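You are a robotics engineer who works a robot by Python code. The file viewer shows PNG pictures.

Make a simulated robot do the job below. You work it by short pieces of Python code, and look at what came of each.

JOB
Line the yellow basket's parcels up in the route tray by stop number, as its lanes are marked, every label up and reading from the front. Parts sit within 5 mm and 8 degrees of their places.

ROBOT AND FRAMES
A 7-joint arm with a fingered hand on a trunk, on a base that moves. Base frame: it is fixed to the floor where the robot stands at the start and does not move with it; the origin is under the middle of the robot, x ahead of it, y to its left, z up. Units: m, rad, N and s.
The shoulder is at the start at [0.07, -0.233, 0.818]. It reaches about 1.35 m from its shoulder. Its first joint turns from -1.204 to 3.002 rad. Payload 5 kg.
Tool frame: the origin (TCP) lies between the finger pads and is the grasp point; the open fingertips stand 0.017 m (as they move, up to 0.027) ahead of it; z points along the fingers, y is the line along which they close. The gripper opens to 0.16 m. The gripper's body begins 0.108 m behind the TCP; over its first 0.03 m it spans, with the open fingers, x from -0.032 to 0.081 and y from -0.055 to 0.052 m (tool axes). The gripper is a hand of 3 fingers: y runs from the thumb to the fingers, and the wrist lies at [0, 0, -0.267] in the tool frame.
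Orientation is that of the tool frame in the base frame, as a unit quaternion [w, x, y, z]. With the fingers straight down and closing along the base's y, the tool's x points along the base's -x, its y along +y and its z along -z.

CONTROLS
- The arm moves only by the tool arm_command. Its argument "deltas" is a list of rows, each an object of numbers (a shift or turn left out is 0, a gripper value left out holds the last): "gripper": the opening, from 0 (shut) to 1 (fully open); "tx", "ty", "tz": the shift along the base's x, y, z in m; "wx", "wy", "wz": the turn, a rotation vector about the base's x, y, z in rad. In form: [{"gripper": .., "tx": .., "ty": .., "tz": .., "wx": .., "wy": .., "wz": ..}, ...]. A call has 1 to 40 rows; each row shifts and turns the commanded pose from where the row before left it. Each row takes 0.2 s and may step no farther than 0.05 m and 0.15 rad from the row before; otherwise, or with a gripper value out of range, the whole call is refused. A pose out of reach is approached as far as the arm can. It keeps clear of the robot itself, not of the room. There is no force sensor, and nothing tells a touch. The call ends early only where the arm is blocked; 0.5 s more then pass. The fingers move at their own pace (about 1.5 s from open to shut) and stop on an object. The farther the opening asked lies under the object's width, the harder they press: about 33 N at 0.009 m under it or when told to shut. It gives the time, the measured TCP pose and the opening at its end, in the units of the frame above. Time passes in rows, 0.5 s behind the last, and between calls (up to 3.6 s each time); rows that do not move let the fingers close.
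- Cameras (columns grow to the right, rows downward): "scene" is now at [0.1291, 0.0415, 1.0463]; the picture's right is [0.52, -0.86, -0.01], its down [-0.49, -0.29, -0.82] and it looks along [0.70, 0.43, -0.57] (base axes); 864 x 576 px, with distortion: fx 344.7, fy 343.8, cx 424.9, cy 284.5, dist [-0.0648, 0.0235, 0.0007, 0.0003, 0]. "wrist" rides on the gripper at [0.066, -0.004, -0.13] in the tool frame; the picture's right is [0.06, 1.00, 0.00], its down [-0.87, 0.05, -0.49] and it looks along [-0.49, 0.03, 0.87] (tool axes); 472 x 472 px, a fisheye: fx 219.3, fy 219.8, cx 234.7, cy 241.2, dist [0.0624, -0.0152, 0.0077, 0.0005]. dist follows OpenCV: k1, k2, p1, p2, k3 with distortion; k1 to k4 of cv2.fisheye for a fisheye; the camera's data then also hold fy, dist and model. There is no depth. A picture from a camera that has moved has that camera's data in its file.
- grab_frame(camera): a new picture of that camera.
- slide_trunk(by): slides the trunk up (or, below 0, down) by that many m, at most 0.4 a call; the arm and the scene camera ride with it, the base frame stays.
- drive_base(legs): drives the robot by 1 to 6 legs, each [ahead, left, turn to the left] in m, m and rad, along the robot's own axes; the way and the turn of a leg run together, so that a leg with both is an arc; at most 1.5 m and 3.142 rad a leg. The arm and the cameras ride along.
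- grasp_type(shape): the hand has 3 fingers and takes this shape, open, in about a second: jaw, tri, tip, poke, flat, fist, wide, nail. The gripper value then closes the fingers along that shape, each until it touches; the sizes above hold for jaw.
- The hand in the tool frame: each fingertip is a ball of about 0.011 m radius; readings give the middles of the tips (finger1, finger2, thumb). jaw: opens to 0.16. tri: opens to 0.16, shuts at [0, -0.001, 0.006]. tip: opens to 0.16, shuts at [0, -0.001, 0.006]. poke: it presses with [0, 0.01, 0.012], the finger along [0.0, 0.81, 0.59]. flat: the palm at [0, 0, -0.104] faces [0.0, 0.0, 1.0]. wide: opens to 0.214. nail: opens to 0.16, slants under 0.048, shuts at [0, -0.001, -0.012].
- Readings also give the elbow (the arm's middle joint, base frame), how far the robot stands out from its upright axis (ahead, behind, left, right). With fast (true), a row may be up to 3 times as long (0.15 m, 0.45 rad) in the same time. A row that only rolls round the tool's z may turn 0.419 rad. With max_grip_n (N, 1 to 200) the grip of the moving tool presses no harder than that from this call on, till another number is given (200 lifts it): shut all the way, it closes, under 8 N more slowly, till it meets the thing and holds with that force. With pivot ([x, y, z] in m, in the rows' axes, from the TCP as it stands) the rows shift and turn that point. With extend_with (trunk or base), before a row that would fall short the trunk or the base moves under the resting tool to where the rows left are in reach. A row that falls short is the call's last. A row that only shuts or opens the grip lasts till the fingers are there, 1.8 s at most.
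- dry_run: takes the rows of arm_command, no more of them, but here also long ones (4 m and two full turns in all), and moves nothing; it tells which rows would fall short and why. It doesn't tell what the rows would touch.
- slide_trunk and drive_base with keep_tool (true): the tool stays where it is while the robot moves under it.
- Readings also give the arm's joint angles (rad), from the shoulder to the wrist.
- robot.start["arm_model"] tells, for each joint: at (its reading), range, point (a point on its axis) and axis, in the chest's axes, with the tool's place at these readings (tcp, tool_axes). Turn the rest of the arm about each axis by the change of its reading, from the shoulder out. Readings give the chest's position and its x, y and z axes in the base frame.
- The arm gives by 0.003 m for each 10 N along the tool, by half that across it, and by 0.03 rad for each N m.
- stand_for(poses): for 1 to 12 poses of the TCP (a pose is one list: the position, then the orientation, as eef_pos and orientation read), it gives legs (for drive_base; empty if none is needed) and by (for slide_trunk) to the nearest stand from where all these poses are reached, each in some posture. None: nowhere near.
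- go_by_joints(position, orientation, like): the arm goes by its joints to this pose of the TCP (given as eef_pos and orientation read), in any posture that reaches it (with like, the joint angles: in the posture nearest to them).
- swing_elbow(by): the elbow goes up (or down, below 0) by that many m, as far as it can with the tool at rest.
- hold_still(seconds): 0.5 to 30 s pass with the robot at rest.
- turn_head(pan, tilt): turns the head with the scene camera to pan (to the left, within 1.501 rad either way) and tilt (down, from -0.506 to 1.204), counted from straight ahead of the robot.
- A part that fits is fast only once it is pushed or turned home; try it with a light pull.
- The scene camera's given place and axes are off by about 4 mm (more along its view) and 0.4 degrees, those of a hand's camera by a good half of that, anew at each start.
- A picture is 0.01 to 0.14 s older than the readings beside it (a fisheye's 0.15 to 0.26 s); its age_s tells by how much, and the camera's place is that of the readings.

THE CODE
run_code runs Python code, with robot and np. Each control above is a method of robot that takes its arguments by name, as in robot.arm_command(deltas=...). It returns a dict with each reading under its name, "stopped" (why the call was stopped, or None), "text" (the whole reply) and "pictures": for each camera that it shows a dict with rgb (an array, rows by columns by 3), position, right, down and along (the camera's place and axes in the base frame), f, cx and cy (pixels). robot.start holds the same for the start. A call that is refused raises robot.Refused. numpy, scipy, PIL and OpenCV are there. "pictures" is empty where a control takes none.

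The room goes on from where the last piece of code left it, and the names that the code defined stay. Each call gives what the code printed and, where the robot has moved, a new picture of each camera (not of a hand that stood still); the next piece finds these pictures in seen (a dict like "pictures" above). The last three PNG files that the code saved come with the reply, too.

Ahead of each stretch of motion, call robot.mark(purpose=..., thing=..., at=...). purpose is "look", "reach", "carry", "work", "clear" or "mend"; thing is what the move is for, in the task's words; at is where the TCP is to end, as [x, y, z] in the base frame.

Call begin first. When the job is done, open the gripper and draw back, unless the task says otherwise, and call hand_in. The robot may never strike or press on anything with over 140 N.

Request:
begin()

```text
The code runs in /workdir/runs/start0.
clock: 0.0
eef_pos: [0.5888, -0.4451, 0.974]
orientation: [-0.001, -0.001, 1.0, 0.001]
grip_width: 0.1597
shape: jaw
fingertips: [[0.0151, 0.0906, 0.0068], [-0.0153, 0.0898, 0.0074], [0.0, -0.0921, 0.0052]]
joint angles: [-0.096, 2.564, 0.375, 1.775, -1.457, 0.991, 0.518]
elbow: [0.1549, -0.5291, 1.2909]
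trunk travel left (down, up): [-0.208, 0.732]
robot x, y, heading: [0.0013, -0.0042, -0.003]
stands out: [0.648, 0.28, 0.28, 0.631]
chest position: [0.0017, -0.0038, 0.8173]
chest axes: [[1.0, 0.0, -0.0025], [0.0, 1.0, 0.0043], [0.0025, -0.0043, 1.0]]
head pan, tilt: [0.543, 0.604]
at 0 s; pictures: scene, wrist
```

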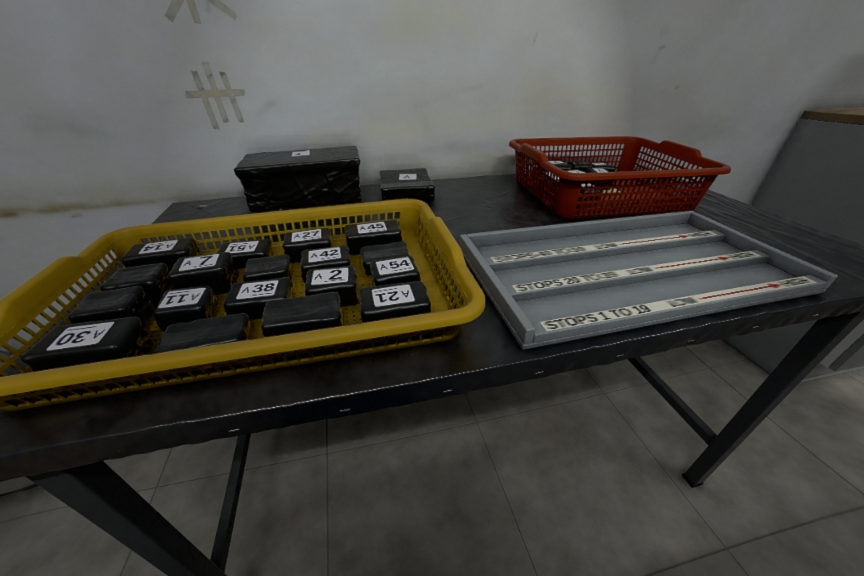

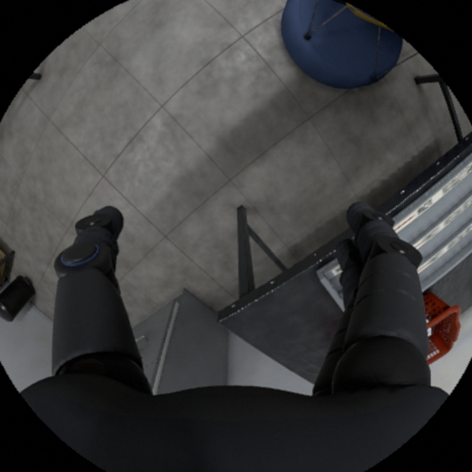

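```python
import cv2, json
from PIL import Image
s=robot.start
for k,v in s.items():
    if k not in('pictures','text'): print(k,v)
for c,p in s['pictures'].items():
    print(c,{k:v for k,v in p.items() if k!='rgb'})
im=s['pictures']['scene']['rgb']
def enh(im,g=0.6):
    return (255*(im/255.)**g).astype(np.uint8)
Image.fromarray(cv2.resize(enh(im[180:430,0:500]),None,fx=3.4,fy=3.4,interpolation=cv2.INTER_CUBIC)).save('a.png')
Image.fromarray(cv2.resize(enh(im[120:370,440:864]),None,fx=4,fy=4,interpolation=cv2.INTER_CUBIC)).save('b.png')
print([m for m in dir(robot) if not m.startswith('_')])
```

```text
stopped None
clock 0.0
eef_pos [0.5888, -0.4451, 0.974]
orientation [-0.001, -0.001, 1.0, 0.001]
grip_width 0.1597
shape jaw
fingertips [[0.0151, 0.0906, 0.0068], [-0.0153, 0.0898, 0.0074], [0.0, -0.0921, 0.0052]]
joint angles [-0.096, 2.564, 0.375, 1.775, -1.457, 0.991, 0.518]
elbow [0.1549, -0.5291, 1.2909]
trunk travel left (down, up) [-0.208, 0.732]
robot x, y, heading [0.0013, -0.0042, -0.003]
stands out [0.648, 0.28, 0.28, 0.631]
chest position [0.0017, -0.0038, 0.8173]
chest axes [[1.0, 0.0, -0.0025], [0.0, 1.0, 0.0043], [0.0025, -0.0043, 1.0]]
head pan, tilt [0.543, 0.604]
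arm_model {'at': [-0.09652, 2.56371, 0.37472, 1.77465, -1.4577, 0.99117, 0.51906], 'range': [[-1.15192, 2.96706], [-0.40143, 2.56563], [-2.56563, 2.56563], [0.03491, 2.51327], [-1.46608, 1.46608], [-2.00713, 2.00713], [-3.00197, 3.00197]], 'point': [[0.0679, -0.1417, 0.0013], [0.0679, -0.2297, 0.0017], [0.0812, -0.3211, 0.1426], [0.1478, -0.5229, 0.4755], [0.5438, -0.3664, 0.4813], [0.5831, -0.4352, 0.4303], [0.5833, -0.4356, 0.3753]], 'axis': [[0.0, -1.0, 0.0043], [-0.9956, 0.0004, 0.0939], [0.0787, -0.5427, 0.8363], [-0.3167, 0.7818, 0.5371], [0.2683, -0.4693, 0.8413], [0.8682, 0.4961, -0.0002], [0.0041, -0.0075, -1.0]], 'slides': [False, False, False, False, False, False, False], 'tcp': [0.5842, -0.4372, 0.1636], 'tool_axes': [[-1.0, -0.0001, -0.0041], [-0.0001, 1.0, -0.0075], [0.0041, -0.0075, -1.0]]}
scene {'position': array([0.1291, 0.0415, 1.0463]), 'right': array([ 0.516 , -0.8566, -0.005 ]), 'down': array([-0.4891, -0.2898, -0.8227]), 'along': array([ 0.7033,  0.4269, -0.5685]), 'f': 344.7, 'cx': 424.9, 'cy': 284.5, 'fy': 343.8, 'dist': array([-0.0648,  0.0235,  0.0007,  0.0003,  0.    ]), 'model': 'radial', 'age_s': 0.032}
wrist {'position': array([ 0.5228, -0.4503,  1.1021]), 'right': array([-0.0638,  0.998 ,  0.001 ]), 'down': array([0.8702, 0.0552, 0.4896]), 'along': array([ 0.4886,  0.0321, -0.872 ]), 'f': 219.3, 'cx': 234.7, 'cy': 241.2, 'fy': 219.8, 'dist': array([ 0.0624, -0.0152,  0.0077,  0.0005]), 'model': 'fisheye', 'age_s': 0.219}
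['Refused', 'start']
at 0 s; pictures: a.png, b.png
```

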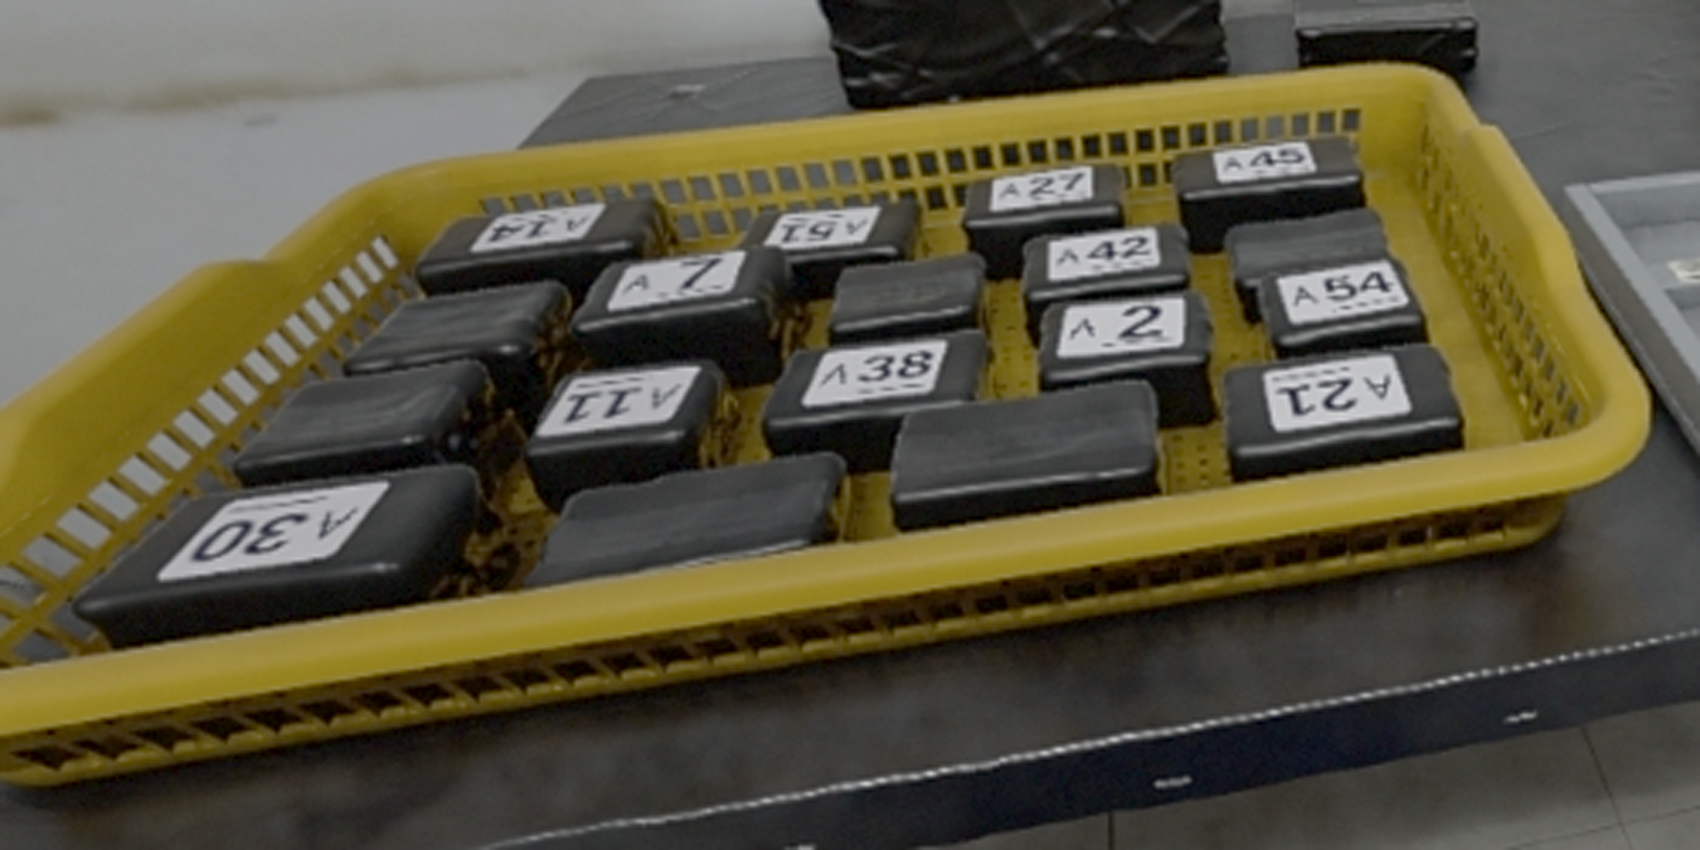

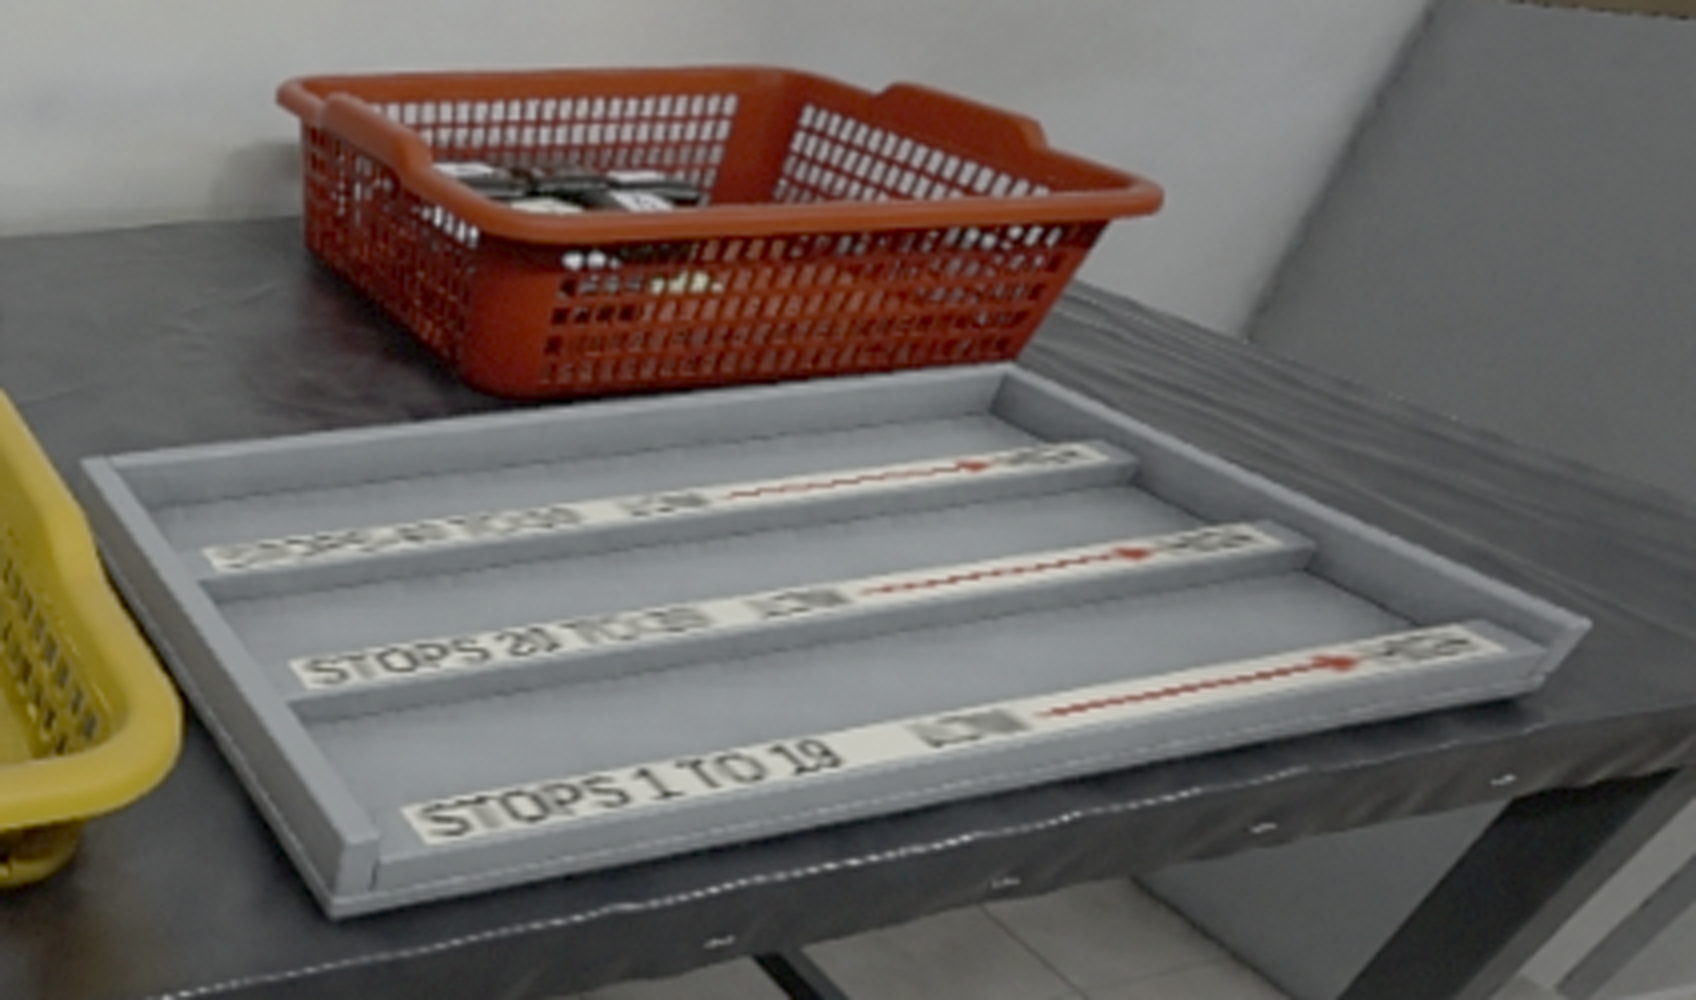

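```python
import time
from scipy.spatial.transform import Rotation as Rot
from scipy.optimize import least_squares
np.set_printoptions(precision=4,suppress=True,linewidth=160)
def KR(p):
    K=np.array([[p['f'],0,p['cx']],[0,p['fy'],p['cy']],[0,0,1.]])
    R=np.array([p['right'],p['down'],p['along']],float)
    u,_,vt=np.linalg.svd(R); R=u@vt
    return K,R
def rays(p,uv):
    K,R=KR(p); uv=np.array(uv,float).reshape(-1,1,2)
    if p['model']=='fisheye': n=cv2.fisheye.undistortPoints(uv,K,np.array(p['dist'],float)).reshape(-1,2)
    else: n=cv2.undistortPointsIter(uv,K,np.array(p['dist'],float),None,None,(3,50,1e-9)).reshape(-1,2)
    d=np.c_[n,np.ones(len(n))]@R
    return d/np.linalg.norm(d,axis=1,keepdims=True)
def proj(p,X):
    K,R=KR(p); X=np.array(X,float).reshape(-1,3)
    c=(X-p['position'])@R.T
    d=p['dist']
    if p['model']=='fisheye':
        r=np.hypot(c[:,0],c[:,1])+1e-12; th=np.arctan2(r,c[:,2])
        td=th*(1+d[0]*th**2+d[1]*th**4+d[2]*th**6+d[3]*th**8)
        x=c[:,0]/r*td; y=c[:,1]/r*td
    else:
        z=np.maximum(c[:,2],1e-3)
        a=c[:,0]/z; b=c[:,1]/z; r2=a*a+b*b
        k=1+d[0]*r2+d[1]*r2**2+d[4]*r2**3
        x=a*k+2*d[2]*a*b+d[3]*(r2+2*a*a); y=b*k+d[2]*(r2+2*b*b)+2*d[3]*a*b
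    return np.c_[K[0,0]*x+K[0,2],K[1,1]*y+K[1,2]]
def onz(p,uv,z):
    d=rays(p,uv); t=(z-p['position'][2])/d[:,2]
    return p['position']+d*t[:,None]
def tri(obs):
    A=np.zeros((3,3));b=np.zeros(3)
    for p,uv in obs:
        d=rays(p,uv)[0]; M=np.eye(3)-np.outer(d,d); A+=M; b+=M@p['position']
    X=np.linalg.solve(A,b)
    return X,[np.round(proj(p,X)[0]-uv,1) for p,uv in obs]
S0=s['pictures']['scene']; W0=s['pictures']['wrist']
print('leg foot',onz(S0,[[693,487]],0))
print(tri([(S0,(693,487)),(W0,(241,206))]))
print('tray corner',tri([(S0,(824,293)),(W0,(318,272))]))
for z in (0.68,0.72,0.76):
    print(z,'edge',onz(S0,[[0,458],[430,381],[860,295]],z)[:,:2].tolist())
    print(' tray',onz(S0,[[524,349],[824,293],[461,238],[692,214]],z)[:,:2].round(3).tolist())
Image.fromarray(cv2.resize(enh(W0['rgb']),None,fx=3,fy=3,interpolation=cv2.INTER_CUBIC)).save('a.png')
```

```text
leg foot [[ 0.9272 -0.3907  0.    ]]
(array([ 0.9236, -0.3896,  0.0037]), [array([0.2, 0.3]), array([0.1, 0.1])])
tray corner (array([ 0.778 , -0.2616,  0.7543]), [array([-0.5, -1.1]), array([-0.4, -0.7])])
0.68 edge [[0.05012579900984368, 0.5483661767974546], [0.3913145169354206, 0.19364831462456414], [0.963425047180725, -0.39110991978627746]]
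 tray [[0.513, 0.104], [0.939, -0.338], [0.789, 0.343], [1.254, -0.141]]
0.72 edge [[0.05874979038196011, 0.49301633494133074], [0.3626806630522188, 0.17703370205294922], [0.8723166609202037, -0.34386886930456556]]
 tray [[0.471, 0.097], [0.851, -0.297], [0.717, 0.31], [1.131, -0.121]]
0.76 edge [[0.06737378175407654, 0.43766649308520683], [0.33404680916901697, 0.1604190894813342], [0.7812082746596821, -0.2966278188228535]]
 tray [[0.429, 0.091], [0.762, -0.255], [0.645, 0.277], [1.008, -0.101]]
at 0 s; pictures: a.png
```

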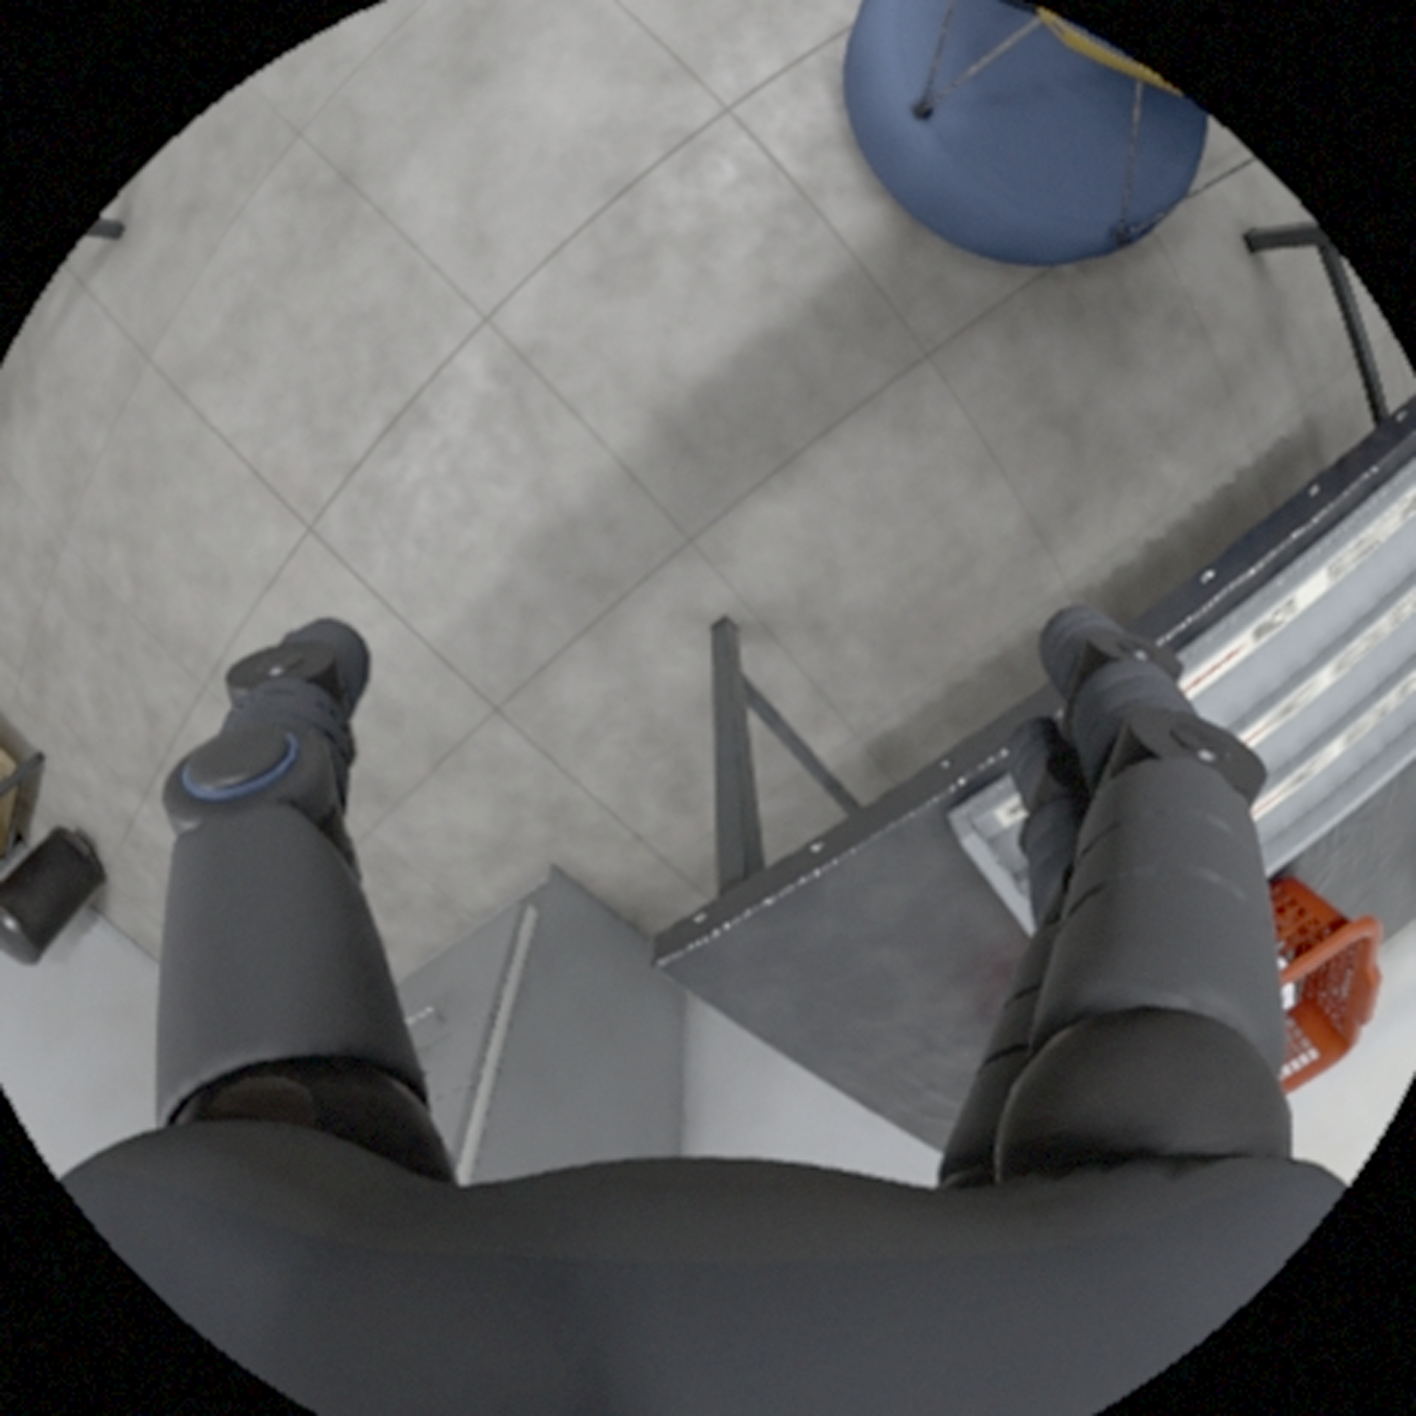

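```python
TH=np.radians(44.2)
def setframe(th):
    global TH,U,V,RT
    TH=th; V=np.array([np.cos(th),np.sin(th),0]); U=np.array([np.sin(th),-np.cos(th),0]); RT=np.c_[U,V,[0,0,1]]
setframe(TH)
def T2B(x): return np.array(x,float)@RT.T
def B2T(x): return np.array(x,float)@RT
def ortho(p,z,u0,u1,v0,v1,res=0.0005,grid=0.05,g=0.6):
    us=np.arange(u0,u1,res); vs=np.arange(v1,v0,-res)
    uu,vv=np.meshgrid(us,vs)
    X=T2B(np.c_[uu.ravel(),vv.ravel(),np.full(uu.size,z)])
    m=proj(p,X).astype(np.float32).reshape(len(vs),len(us),2)
    o=cv2.remap(enh(p['rgb'],g),m[...,0],m[...,1],cv2.INTER_CUBIC)
    o=np.ascontiguousarray(o)
    if grid:
        for u in np.arange(np.ceil(u0/grid)*grid,u1,grid):
            x=int(round((u-u0)/res)); cv2.line(o,(x,0),(x,10),(0,255,255),1); cv2.putText(o,'%.2f'%u,(x-18,24),0,0.45,(0,255,255),1)
            for v in np.arange(np.ceil(v0/grid)*grid,v1,grid):
                y=int(round((v1-v)/res)); cv2.drawMarker(o,(x,y),(0,255,255),0,7,1)
        for v in np.arange(np.ceil(v0/grid)*grid,v1,grid):
            y=int(round((v1-v)/res)); cv2.putText(o,'%.2f'%v,(2,y+4),0,0.45,(0,255,255),1)
    return o
def save(n,a): Image.fromarray(a).save(n)
save('a.png',ortho(S0,0.76,-0.4,0.25,0.33,0.85))
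save('b.png',ortho(S0,0.74,0.2,0.9,0.33,0.85))
AM=s['arm_model']
q0=np.array(AM['at']); JR=np.array(AM['range']); JP=np.array(AM['point']); JA=np.array(AM['axis']); JA/=np.linalg.norm(JA,axis=1,keepdims=True)
TC0=np.array(AM['tcp']); TA0=np.array(AM['tool_axes']).T
def rotm(a,t):
    K=np.array([[0,-a[2],a[1]],[a[2],0,-a[0]],[-a[1],a[0],0]]); return np.eye(3)+np.sin(t)*K+(1-np.cos(t))*K@K
def fk(q,full=False):
    R=np.eye(3); t=np.zeros(3); pts=[]; axs=[]
    for i in range(7):
        pts.append(R@JP[i]+t); axs.append(R@JA[i])
        Ri=rotm(JA[i],q[i]-q0[i]); t=t+R@(JP[i]-Ri@JP[i]); R=R@Ri
    if full: return R@TC0+t,R@TA0,np.array(pts),np.array(axs)
    return R@TC0+t,R@TA0
print(fk(np.zeros(7),True))
print(robot.mark.__doc__, robot.dry_run.__doc__)
```

```text
(array([ 0.0713, -0.2355, -1.345 ]), array([[-0.    ,  1.    ,  0.0023],
       [ 1.    ,  0.0001, -0.0043],
       [-0.0043,  0.0023, -1.    ]]), array([[ 0.0679, -0.1417,  0.0013],
       [ 0.0679, -0.2297,  0.0017],
       [ 0.0684, -0.2305, -0.1668],
       [ 0.1071, -0.2321, -0.5598],
       [ 0.0704, -0.234 , -0.9841],
       [ 0.0707, -0.2344, -1.0783],
       [ 0.0709, -0.2346, -1.1333]]), array([[ 0.    , -1.    ,  0.0043],
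       [-1.    , -0.    , -0.0025],
       [ 0.0025, -0.0043, -1.    ],
       [-0.    , -1.    ,  0.0043],
       [-1.    ,  0.    , -0.0024],
       [ 0.    , -1.    ,  0.0043],
       [ 0.0023, -0.0043, -1.    ]]))
None None
at 0 s; pictures: a.png, b.png
```

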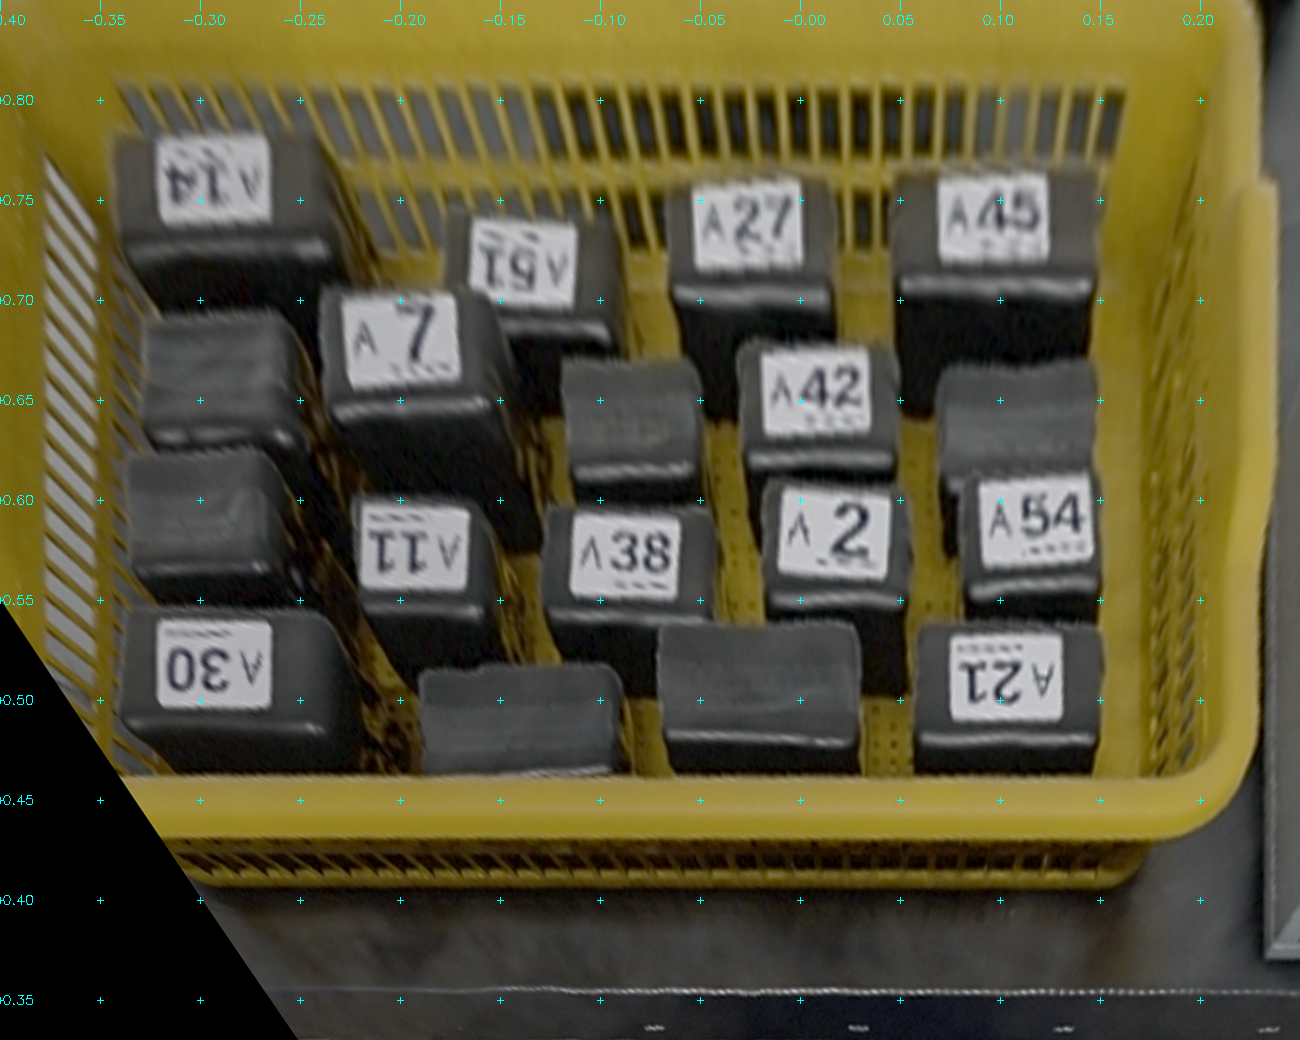

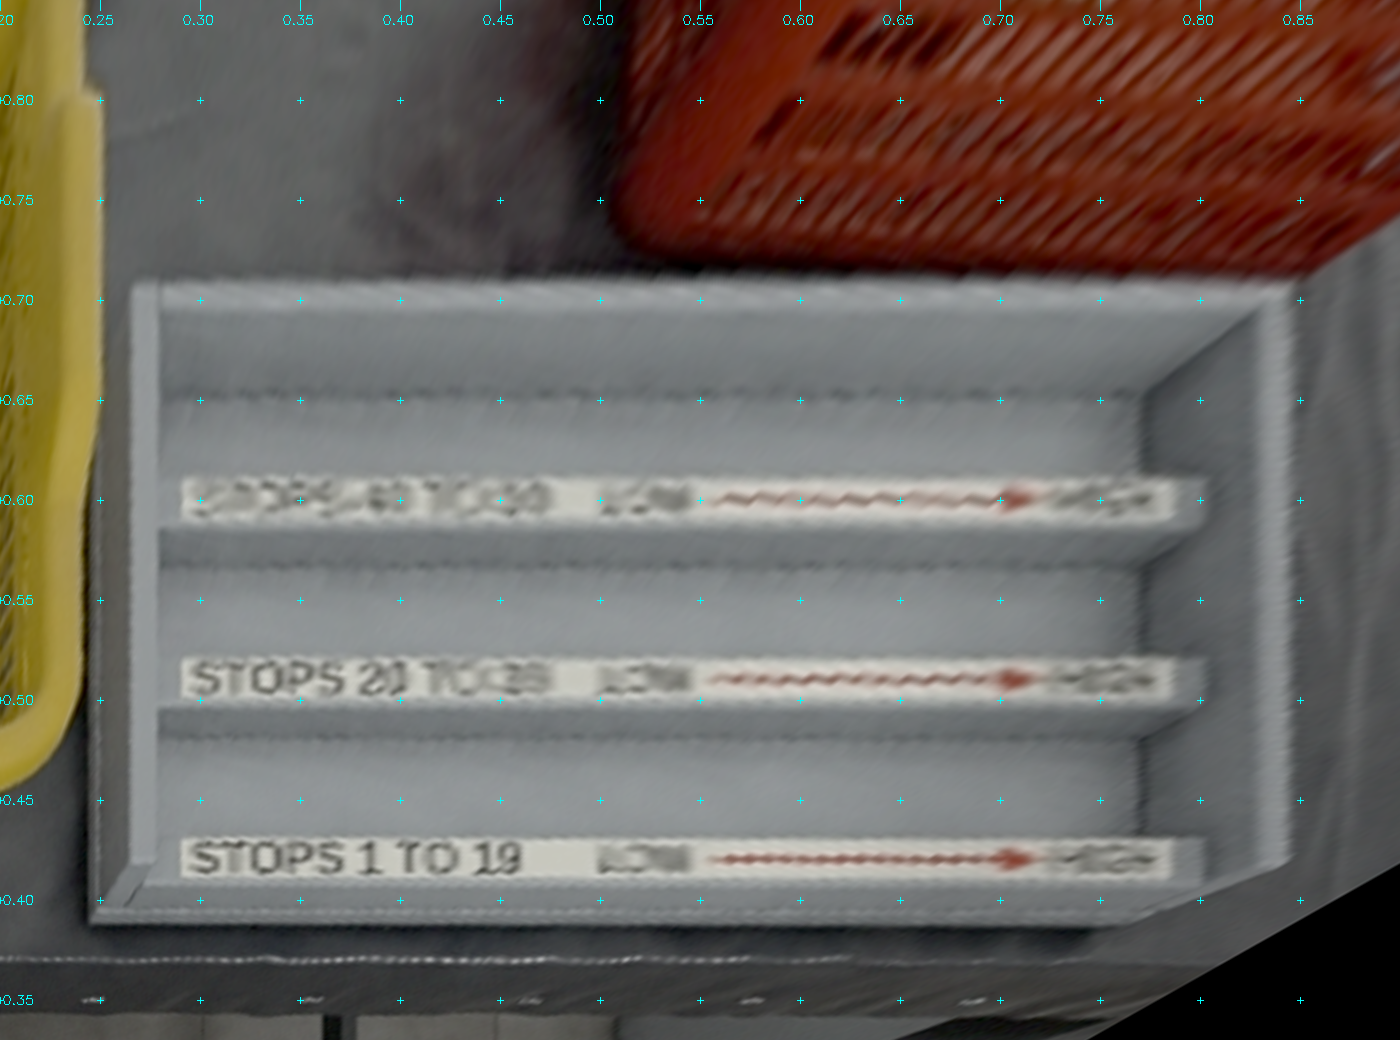

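```python
def toolR(yaw=0.,tilt=0.):
    # table frame. yaw=0: tool y along +v (thumb in front), tool x = -u ; tilt: rotation about the tool's y
    R0=np.array([[-1.,0,0],[0,1,0],[0,0,-1]]).T
    return RT@rotm([0,0,1],yaw)@R0@rotm([0,1,0],tilt)
def chest(u,v,head,z):
    return T2B([u,v,z]),rotm([0,0,1],head)
def ik(p,R,ch,q,it=60):
    cp,cR=ch; p=cR.T@(p-cp); R=cR.T@R; q=q.copy()
    mid=JR.mean(1); half=(JR[:,1]-JR[:,0])/2
    for k in range(it):
        t,Rq,pts,axs=fk(q,True)
        e=np.r_[p-t,0.3*Rot.from_matrix(R@Rq.T).as_rotvec()]
        J=np.r_[np.cross(axs,t-pts).T,0.3*axs.T]
        Ji=J.T@np.linalg.inv(J@J.T+1e-4*np.eye(6))
        n=(q-mid)/half
        dq=Ji@e+(np.eye(7)-Ji@J)@(-0.15*n**5)*(k<it-10)
        m=np.abs(dq).max()
        if m>0.3: dq*=0.3/m
        q=np.clip(q+dq,JR[:,0]+0.02,JR[:,1]-0.02)
    t,Rq,pts,axs=fk(q,True)
    err=np.linalg.norm(p-t)+0.3*np.linalg.norm(Rot.from_matrix(R@Rq.T).as_rotvec())
    return q,err,B2T(pts[3]@cR.T+cp)
seeds=[q0,np.array([0.5,0.6,0,1.3,0,-1.0,0]),np.array([0.5,1.4,0.,1.4,-1,0,0]),np.array([0.5,2.2,0.3,1.4,-1.2,1,0.5])]
def best(p,R,ch):
    out=[]
    for sd in seeds:
        for r in (-1.5,1.5):
            q=sd.copy(); q[6]=r
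            q,e,el=ik(p,R,ch,q,40)
            out.append((e>0.002,-np.min(np.minimum(q-JR[:,0],JR[:,1]-q)),q,el))
    out.sort(key=lambda a:a[:2]); return out[0]
pts_=[(-0.3,0.72),(-0.3,0.5),(0.1,0.5),(0.1,0.72),(0.32,0.45),(0.78,0.45),(0.78,0.65)]
for z in (1.05,1.2,1.35):
    ch=chest(0,0,TH,z); print('z',z)
    for u,v in pts_:
        r=best(T2B([u,v,0.76]),toolR(0,0),ch); print('  ',u,v,r[0],round(-r[1],2),r[2].round(2),r[3].round(2))
```

```text
z 1.05
   -0.3 0.72 True 0.02 [-1.13  2.55  1.28  1.76 -1.17  0.27 -2.92] [0.51 0.51 1.25]
   -0.3 0.5 True 0.02 [-1.13  2.55  1.39  2.14 -1.16  0.18 -2.49] [0.51 0.51 1.25]
   0.1 0.5 True 0.02 [-1.02  2.55  1.09  2.42 -1.11  0.18 -2.91] [0.52 0.49 1.29]
   0.1 0.72 False 0.09 [ 1.91  0.53 -1.91  1.89 -1.32  0.23  2.91] [0.48 0.55 1.21]
   0.32 0.45 True 0.02 [-0.56  2.27  0.46  2.49 -0.96  0.15 -2.98] [0.65 0.3  1.35]
   0.78 0.45 False 0.45 [ 0.13  2.08 -0.57  1.9  -1.01  0.35  1.82] [0.73 0.07 1.31]
   0.78 0.65 False 0.44 [-0.54  2.13  0.04  1.54 -1.01  0.49  1.85] [0.7  0.25 1.29]
z 1.2
   -0.3 0.72 True 0.02 [-1.13  2.55  1.13  1.8  -1.01  0.12 -2.88] [0.52 0.51 1.4 ]
   -0.3 0.5 True 0.02 [-1.13  2.55  1.22  2.18 -1.05 -0.05 -2.47] [0.51 0.51 1.4 ]
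   0.1 0.5 True 0.02 [-1.13  2.55  0.9   2.36 -0.98 -0.11 -2.95] [0.52 0.51 1.39]
   0.1 0.72 False 0.14 [ 1.63  0.53 -1.84  1.83 -1.32 -0.    2.86] [0.48 0.57 1.23]
   0.32 0.45 False 0.05 [-0.94  2.31  0.42  2.47 -0.83 -0.18  2.89] [0.63 0.4  1.41]
   0.78 0.45 False 0.47 [ 0.1   1.85 -0.63  1.85 -1.    0.14  1.78] [0.77 0.08 1.34]
   0.78 0.65 False 0.33 [-0.82  2.08  0.14  1.51 -0.84  0.38  1.91] [0.72 0.3  1.36]
z 1.35
   -0.3 0.72 False 0.08 [ 0.55 -0.3  -0.81  1.27  0.66 -1.92  0.21] [0.04 0.37 0.91]
   -0.3 0.5 True 0.02 [-1.13  2.55  1.06  2.18 -0.95 -0.28 -2.48] [0.52 0.51 1.54]
   0.1 0.5 True 0.02 [-1.13  2.55  0.67  2.26 -0.73 -0.32 -2.98] [0.52 0.51 1.53]
   0.1 0.72 False 0.18 [ 1.37  0.52 -1.78  1.69 -1.28 -0.21  2.73] [0.48 0.56 1.24]
   0.32 0.45 False 0.15 [ 1.1   1.1  -1.64  2.28 -1.32 -0.47  2.69] [0.71 0.32 1.22]
   0.78 0.45 False 0.49 [ 0.06  1.62 -0.65  1.71 -0.98 -0.03  1.68] [0.79 0.1  1.36]
   0.78 0.65 False 0.19 [ 0.96  1.26 -1.24  1.28 -1.28 -0.09  1.55] [0.75 0.24 1.25]
at 0 s; pictures: none, as the robot has not moved
```

```python
def q2R(q): return Rot.from_quat([q[1],q[2],q[3],q[0]]).as_matrix()
def R2q(R):
    q=Rot.from_matrix(R).as_quat(); return [q[3],q[0],q[1],q[2]]
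def row(p0,R0,p1,R1,g=None):
    w=Rot.from_matrix(R1@R0.T).as_rotvec(); d=p1-p0
    r=dict(tx=float(d[0]),ty=float(d[1]),tz=float(d[2]),wx=float(w[0]),wy=float(w[1]),wz=float(w[2]))
    if g is not None: r['gripper']=float(g)
    return r
P0=np.array(s['eef_pos']); Rs=q2R(s['orientation'])
def virt(p,R,st):
    # pose as it would be for the present stand if the robot stood at st=(u,v,heading,dz)
    Rh=rotm([0,0,1],-st[2]); return Rh@(p-T2B([st[0],st[1],st[3]])),Rh@R
st=(0,0,TH,0.3)
p,R=virt(T2B([-0.3,0.5,0.76]),toolR(np.pi),st)
t=time.time()
r=robot.dry_run(deltas=[row(P0,Rs,p,R)]); print(time.time()-t); print({k:v for k,v in r.items()})
p,R=virt(T2B([-0.3,0.72,0.76]),toolR(0),st)
r=robot.dry_run(deltas=[row(P0,Rs,p,R)]); print({k:v for k,v in r.items()})
poses=[list(T2B([u,v,0.76]))+R2q(toolR(np.pi)) for u,v in pts_]
print(robot.stand_for(poses=poses))
```

```text
0.15790033340454102
{'stopped': None, 'text': 'would fall short: row 1 (row 1: joint 2, 5 at its end (1 is at the shoulder); short by 0.462 m and 0.803 rad; another posture of the arm reaches the last pose; with extend_with the robot looks for a place from which the rows are in reach)\nfingertips at the last pose, as now bent (base frame): [[0.409, 0.286, 0.454], [0.409, 0.316, 0.454], [0.591, 0.3, 0.457]]', 'would fall short': 'row 1 (row 1: joint 2, 5 at its end (1 is at the shoulder); short by 0.462 m and 0.803 rad; another posture of the arm reaches the last pose; with extend_with the robot looks for a place from which the rows are in reach)', 'fingertips at the last pose, as now bent (base frame)': [[0.409, 0.286, 0.454], [0.409, 0.316, 0.454], [0.591, 0.3, 0.457]], 'pictures': {}}
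{'stopped': None, 'text': 'would fall short: row 1 (row 1: joint 2, 5 at its end (1 is at the shoulder); short by 0.507 m and 0.855 rad; another posture of the arm reaches the last pose; with extend_with the robot looks for a place from which the rows are in reach)\nfingertips at the last pose, as now bent (base frame): [[0.809, 0.315, 0.454], [0.809, 0.285, 0.454], [0.627, 0.301, 0.457]]', 'would fall short': 'row 1 (row 1: joint 2, 5 at its end (1 is at the shoulder); short by 0.507 m and 0.855 rad; another posture of the arm reaches the last pose; with extend_with the robot looks for a place from which the rows are in reach)', 'fingertips at the last pose, as now bent (base frame)': [[0.809, 0.315, 0.454], [0.809, 0.285, 0.454], [0.627, 0.301, 0.457]], 'pictures': {}}
{'stopped': None, 'text': 'legs: [[0.0, 0.075, 0.0], [0.0, 0.0, 0.524]]\nby: 0.0', 'legs': [[0.0, 0.075, 0.0], [0.0, 0.0, 0.524]], 'by': 0.0, 'pictures': {}}
at 0 s; pictures: scene, wrist
```

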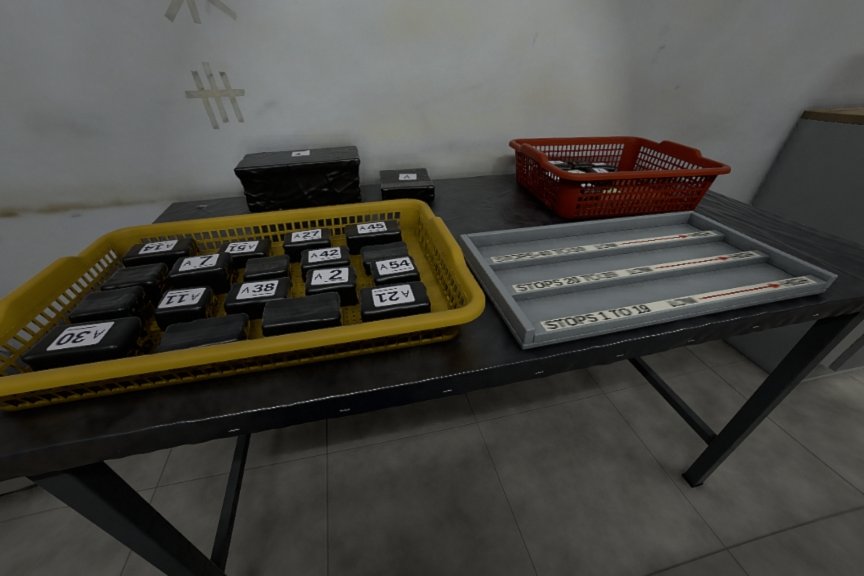

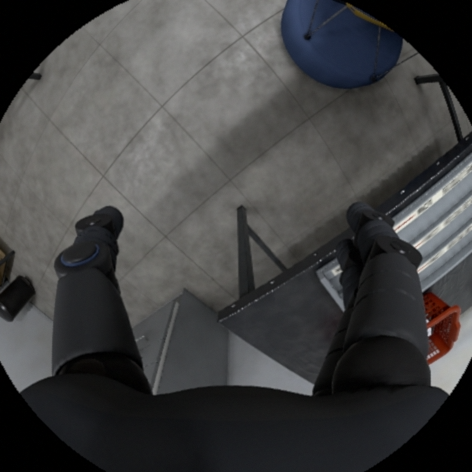

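```python
def ik3(p,R,ch,q,j3=None,it=30):
    # IK with joint 3 held at j3 (no clipping)
    cp,cR=ch; p=cR.T@(p-cp); R=cR.T@R; q=q.copy(); q[2]=j3
    idx=[0,1,3,4,5,6]
    for k in range(it):
        t,Rq,pts,axs=fk(q,True)
        e=np.r_[p-t,0.3*Rot.from_matrix(R@Rq.T).as_rotvec()]
        if np.linalg.norm(e)<1e-4: break
        J=np.r_[np.cross(axs,t-pts).T,0.3*axs.T][:,idx]
        dq=J.T@np.linalg.solve(J@J.T+1e-5*np.eye(6),e)
        m=np.abs(dq).max()
        if m>0.5: dq*=0.5/m
        q[idx]+=dq
    q[6]=(q[6]+np.pi)%(2*np.pi)-np.pi
    return q,np.linalg.norm(e),B2T(pts[3]@cR.T+cp)
def marg(q,n=6): return np.min(np.minimum(q-JR[:,0],JR[:,1]-q)[:n])
def scan(p,R,ch):
    out=[]; q=np.array([0.3,0.0,0,1.3,0,-1.5,0])
    for j3 in np.arange(0.6,-2.3,-0.2):
        qq,e,el=ik3(p,R,ch,q,j3)
        if e<1e-3 and qq[3]>0.1:
            q=qq; out.append((marg(qq),qq,el))
    return out
def summ(p,R,ch):
    o=scan(p,R,ch)
    if not o: return None
    return max(o,key=lambda a:a[0])
t=time.time()
for hd in (TH,TH+0.3):
  for z in (1.25,1.4,1.54):
    ch=chest(0,0,hd,z); print('head',round(hd,2),'z',z)
    for u,v in pts_:
        line=''
        for tl in (-0.8,0,0.8):
            r=summ(T2B([u,v,0.76]),toolR(np.pi,tl),ch)
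            line+=' | %5.2f j3 %4.1f j7 %4.1f ez %.2f'%(r[0],r[1][2],r[1][6],r[2][2]) if r else ' |   none                      '
        print('  %5.2f %.2f'%(u,v),line)
print(time.time()-t)
```

```text
head 0.77 z 1.25
  -0.30 0.72  | -0.08 j3 -0.4 j7  2.2 ez 0.80 | -0.04 j3 -0.6 j7 -2.5 ez 0.82 | -0.30 j3 -1.0 j7 -2.3 ez 0.94
  -0.30 0.50  |  0.00 j3 -0.6 j7  2.7 ez 0.74 | -0.21 j3 -0.8 j7 -2.2 ez 0.75 | -0.61 j3 -1.2 j7 -2.1 ez 0.83
   0.10 0.50  | -0.44 j3  0.6 j7  2.6 ez 0.80 | -0.34 j3 -0.2 j7 -2.8 ez 0.69 | -0.68 j3 -1.0 j7 -2.3 ez 0.76
   0.10 0.72  | -0.29 j3  0.6 j7  2.7 ez 0.81 | -0.22 j3 -0.2 j7 -3.0 ez 0.74 | -0.45 j3 -1.0 j7 -2.6 ez 0.84
   0.32 0.45  | -0.74 j3  0.6 j7  2.2 ez 0.69 | -0.34 j3  0.2 j7  2.9 ez 0.69 | -0.52 j3 -0.8 j7 -2.5 ez 0.81
   0.78 0.45  | -0.90 j3  0.6 j7  1.4 ez 0.85 | -0.30 j3  0.6 j7  1.8 ez 0.79 | -0.28 j3  0.6 j7  0.5 ez 0.72
   0.78 0.65  | -0.51 j3  0.6 j7  1.6 ez 0.91 | -0.09 j3  0.6 j7  2.3 ez 0.80 | -0.03 j3  0.6 j7  0.8 ez 0.79
head 0.77 z 1.4
  -0.30 0.72  | -0.36 j3  0.4 j7 -3.0 ez 1.01 |  0.08 j3 -0.8 j7 -3.0 ez 0.96 | -0.18 j3 -1.0 j7 -2.2 ez 1.11
  -0.30 0.50  | -0.17 j3 -0.4 j7  1.9 ez 0.91 |  0.06 j3 -0.8 j7 -2.2 ez 0.87 | -0.36 j3 -1.2 j7 -2.0 ez 0.95
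   0.10 0.50  | -0.20 j3  0.6 j7  2.3 ez 0.92 | -0.01 j3 -0.2 j7 -2.8 ez 0.84 | -0.28 j3 -0.2 j7  1.5 ez 0.96
   0.10 0.72  | -0.08 j3  0.6 j7  2.4 ez 0.93 |  0.05 j3 -0.2 j7 -3.0 ez 0.87 | -0.26 j3  0.2 j7  1.6 ez 1.02
   0.32 0.45  | -0.49 j3  0.6 j7  2.0 ez 0.84 |  0.01 j3  0.2 j7  2.9 ez 0.85 | -0.17 j3 -0.0 j7  1.2 ez 0.90
   0.78 0.45  | -0.65 j3  0.6 j7  1.2 ez 0.97 | -0.03 j3  0.6 j7  1.7 ez 0.90 |  0.17 j3  0.6 j7  1.1 ez 0.84
   0.78 0.65  |   none                       |  0.15 j3  0.6 j7  2.2 ez 0.92 |  0.22 j3  0.6 j7  1.2 ez 0.90
head 0.77 z 1.54
  -0.30 0.72  |  0.56 j3 -1.6 j7 -0.9 ez 1.19 |  0.15 j3 -1.4 j7 -0.8 ez 1.23 |   none                      
  -0.30 0.50  |  0.71 j3 -1.6 j7 -0.9 ez 1.13 |  0.22 j3 -1.0 j7 -2.7 ez 1.01 | -0.06 j3 -1.2 j7 -1.9 ez 1.10
   0.10 0.50  | -0.07 j3  0.4 j7  1.8 ez 1.01 |  0.28 j3 -0.2 j7 -2.7 ez 0.98 | -0.24 j3 -0.2 j7  1.8 ez 1.05
   0.10 0.72  |  0.04 j3  0.6 j7  2.0 ez 1.06 |  0.31 j3 -0.2 j7 -3.0 ez 1.00 | -0.15 j3  0.2 j7  1.9 ez 1.13
   0.32 0.45  | -0.30 j3  0.6 j7  1.7 ez 0.98 |  0.30 j3  0.2 j7  2.9 ez 0.99 | -0.06 j3 -0.0 j7  1.6 ez 1.02
   0.78 0.45  |  0.57 j3 -2.0 j7 -1.7 ez 1.35 | -0.27 j3  0.4 j7  0.9 ez 1.05 |  0.62 j3 -0.2 j7  3.0 ez 1.14
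   0.78 0.65  |   none                       |  0.61 j3 -1.8 j7 -1.5 ez 1.39 |  0.66 j3 -0.6 j7 -2.1 ez 1.19
head 1.07 z 1.25
  -0.30 0.72  |  0.01 j3 -0.0 j7  2.6 ez 0.78 | -0.13 j3 -0.4 j7 -2.5 ez 0.78 | -0.45 j3 -0.8 j7 -2.2 ez 0.88
  -0.30 0.50  |  0.05 j3 -0.4 j7  2.7 ez 0.72 | -0.26 j3 -0.6 j7 -2.2 ez 0.72 | -0.70 j3 -1.0 j7 -2.1 ez 0.80
   0.10 0.50  | -0.53 j3  0.6 j7  2.4 ez 0.71 | -0.34 j3 -0.0 j7 -2.9 ez 0.69 | -0.72 j3 -0.8 j7 -2.3 ez 0.77
   0.10 0.72  | -0.42 j3  0.6 j7  2.5 ez 0.74 | -0.27 j3  0.2 j7 -2.9 ez 0.72 | -0.52 j3 -0.6 j7 -2.5 ez 0.79
   0.32 0.45  | -0.90 j3  0.6 j7  2.0 ez 0.74 | -0.31 j3 -0.6 j7  2.8 ez 1.05 | -0.50 j3 -0.4 j7 -2.4 ez 0.84
   0.78 0.45  | -1.61 j3  0.6 j7  0.9 ez 1.04 | -1.16 j3 -2.2 j7  1.7 ez 1.26 | -0.66 j3 -2.2 j7  2.4 ez 1.25
   0.78 0.65  | -0.92 j3  0.6 j7  1.2 ez 0.94 | -0.37 j3  0.6 j7  1.6 ez 0.89 | -0.44 j3  0.6 j7  0.7 ez 0.77
head 1.07 z 1.4
  -0.30 0.72  | -0.12 j3  0.2 j7  1.8 ez 0.95 |  0.13 j3 -0.4 j7 -2.5 ez 0.91 | -0.19 j3 -0.8 j7 -2.1 ez 1.01
  -0.30 0.50  | -0.20 j3 -0.2 j7  2.0 ez 0.89 |  0.02 j3 -0.6 j7 -2.2 ez 0.85 | -0.44 j3 -1.0 j7 -2.0 ez 0.92
   0.10 0.50  | -0.31 j3  0.6 j7  2.1 ez 0.86 |  0.02 j3 -0.0 j7 -2.9 ez 0.85 | -0.32 j3  0.2 j7  1.4 ez 0.97
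   0.10 0.72  | -0.24 j3  0.6 j7  2.1 ez 0.87 |  0.01 j3  0.2 j7 -2.9 ez 0.85 | -0.22 j3  0.4 j7  1.5 ez 0.98
   0.32 0.45  | -0.69 j3  0.6 j7  1.7 ez 0.86 |  0.04 j3  0.6 j7  2.8 ez 0.86 | -0.15 j3  0.4 j7  1.2 ez 0.91
   0.78 0.45  | -1.12 j3  0.6 j7  0.8 ez 1.05 | -0.45 j3  0.6 j7  1.3 ez 1.04 |  0.00 j3  0.6 j7  1.5 ez 0.89
   0.78 0.65  | -2.67 j3 -2.0 j7 -2.0 ez 1.22 | -0.09 j3  0.6 j7  1.4 ez 0.97 |  0.05 j3  0.6 j7  1.4 ez 0.88
head 1.07 z 1.54
  -0.30 0.72  | -0.87 j3 -0.2 j7  1.3 ez 1.08 |  0.45 j3 -2.0 j7 -0.2 ez 1.34 |   none                      
  -0.30 0.50  | -0.78 j3  0.2 j7  1.0 ez 1.05 |  0.29 j3 -0.6 j7 -2.1 ez 0.99 | -0.17 j3 -1.0 j7 -1.9 ez 1.06
   0.10 0.50  | -0.18 j3  0.6 j7  1.7 ez 1.00 |  0.30 j3 -0.0 j7 -2.9 ez 1.00 | -0.18 j3  0.2 j7  1.7 ez 1.07
   0.10 0.72  | -0.12 j3  0.6 j7  1.7 ez 1.01 |  0.28 j3  0.2 j7 -2.8 ez 0.98 | -0.11 j3  0.6 j7  1.7 ez 1.11
   0.32 0.45  | -0.54 j3  0.6 j7  1.4 ez 0.99 |  0.31 j3  0.4 j7  2.5 ez 1.01 | -0.07 j3  0.4 j7  1.5 ez 1.03
   0.78 0.45  |  0.71 j3 -1.2 j7 -1.4 ez 1.36 | -0.47 j3  0.6 j7  0.9 ez 1.09 |  0.59 j3  0.4 j7  2.4 ez 1.07
   0.78 0.65  |   none                       | -0.74 j3 -0.2 j7  0.7 ez 1.19 |  0.66 j3  0.2 j7  2.5 ez 1.07
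12.559426546096802
at 0 s; pictures: none, as the robot has not moved
```

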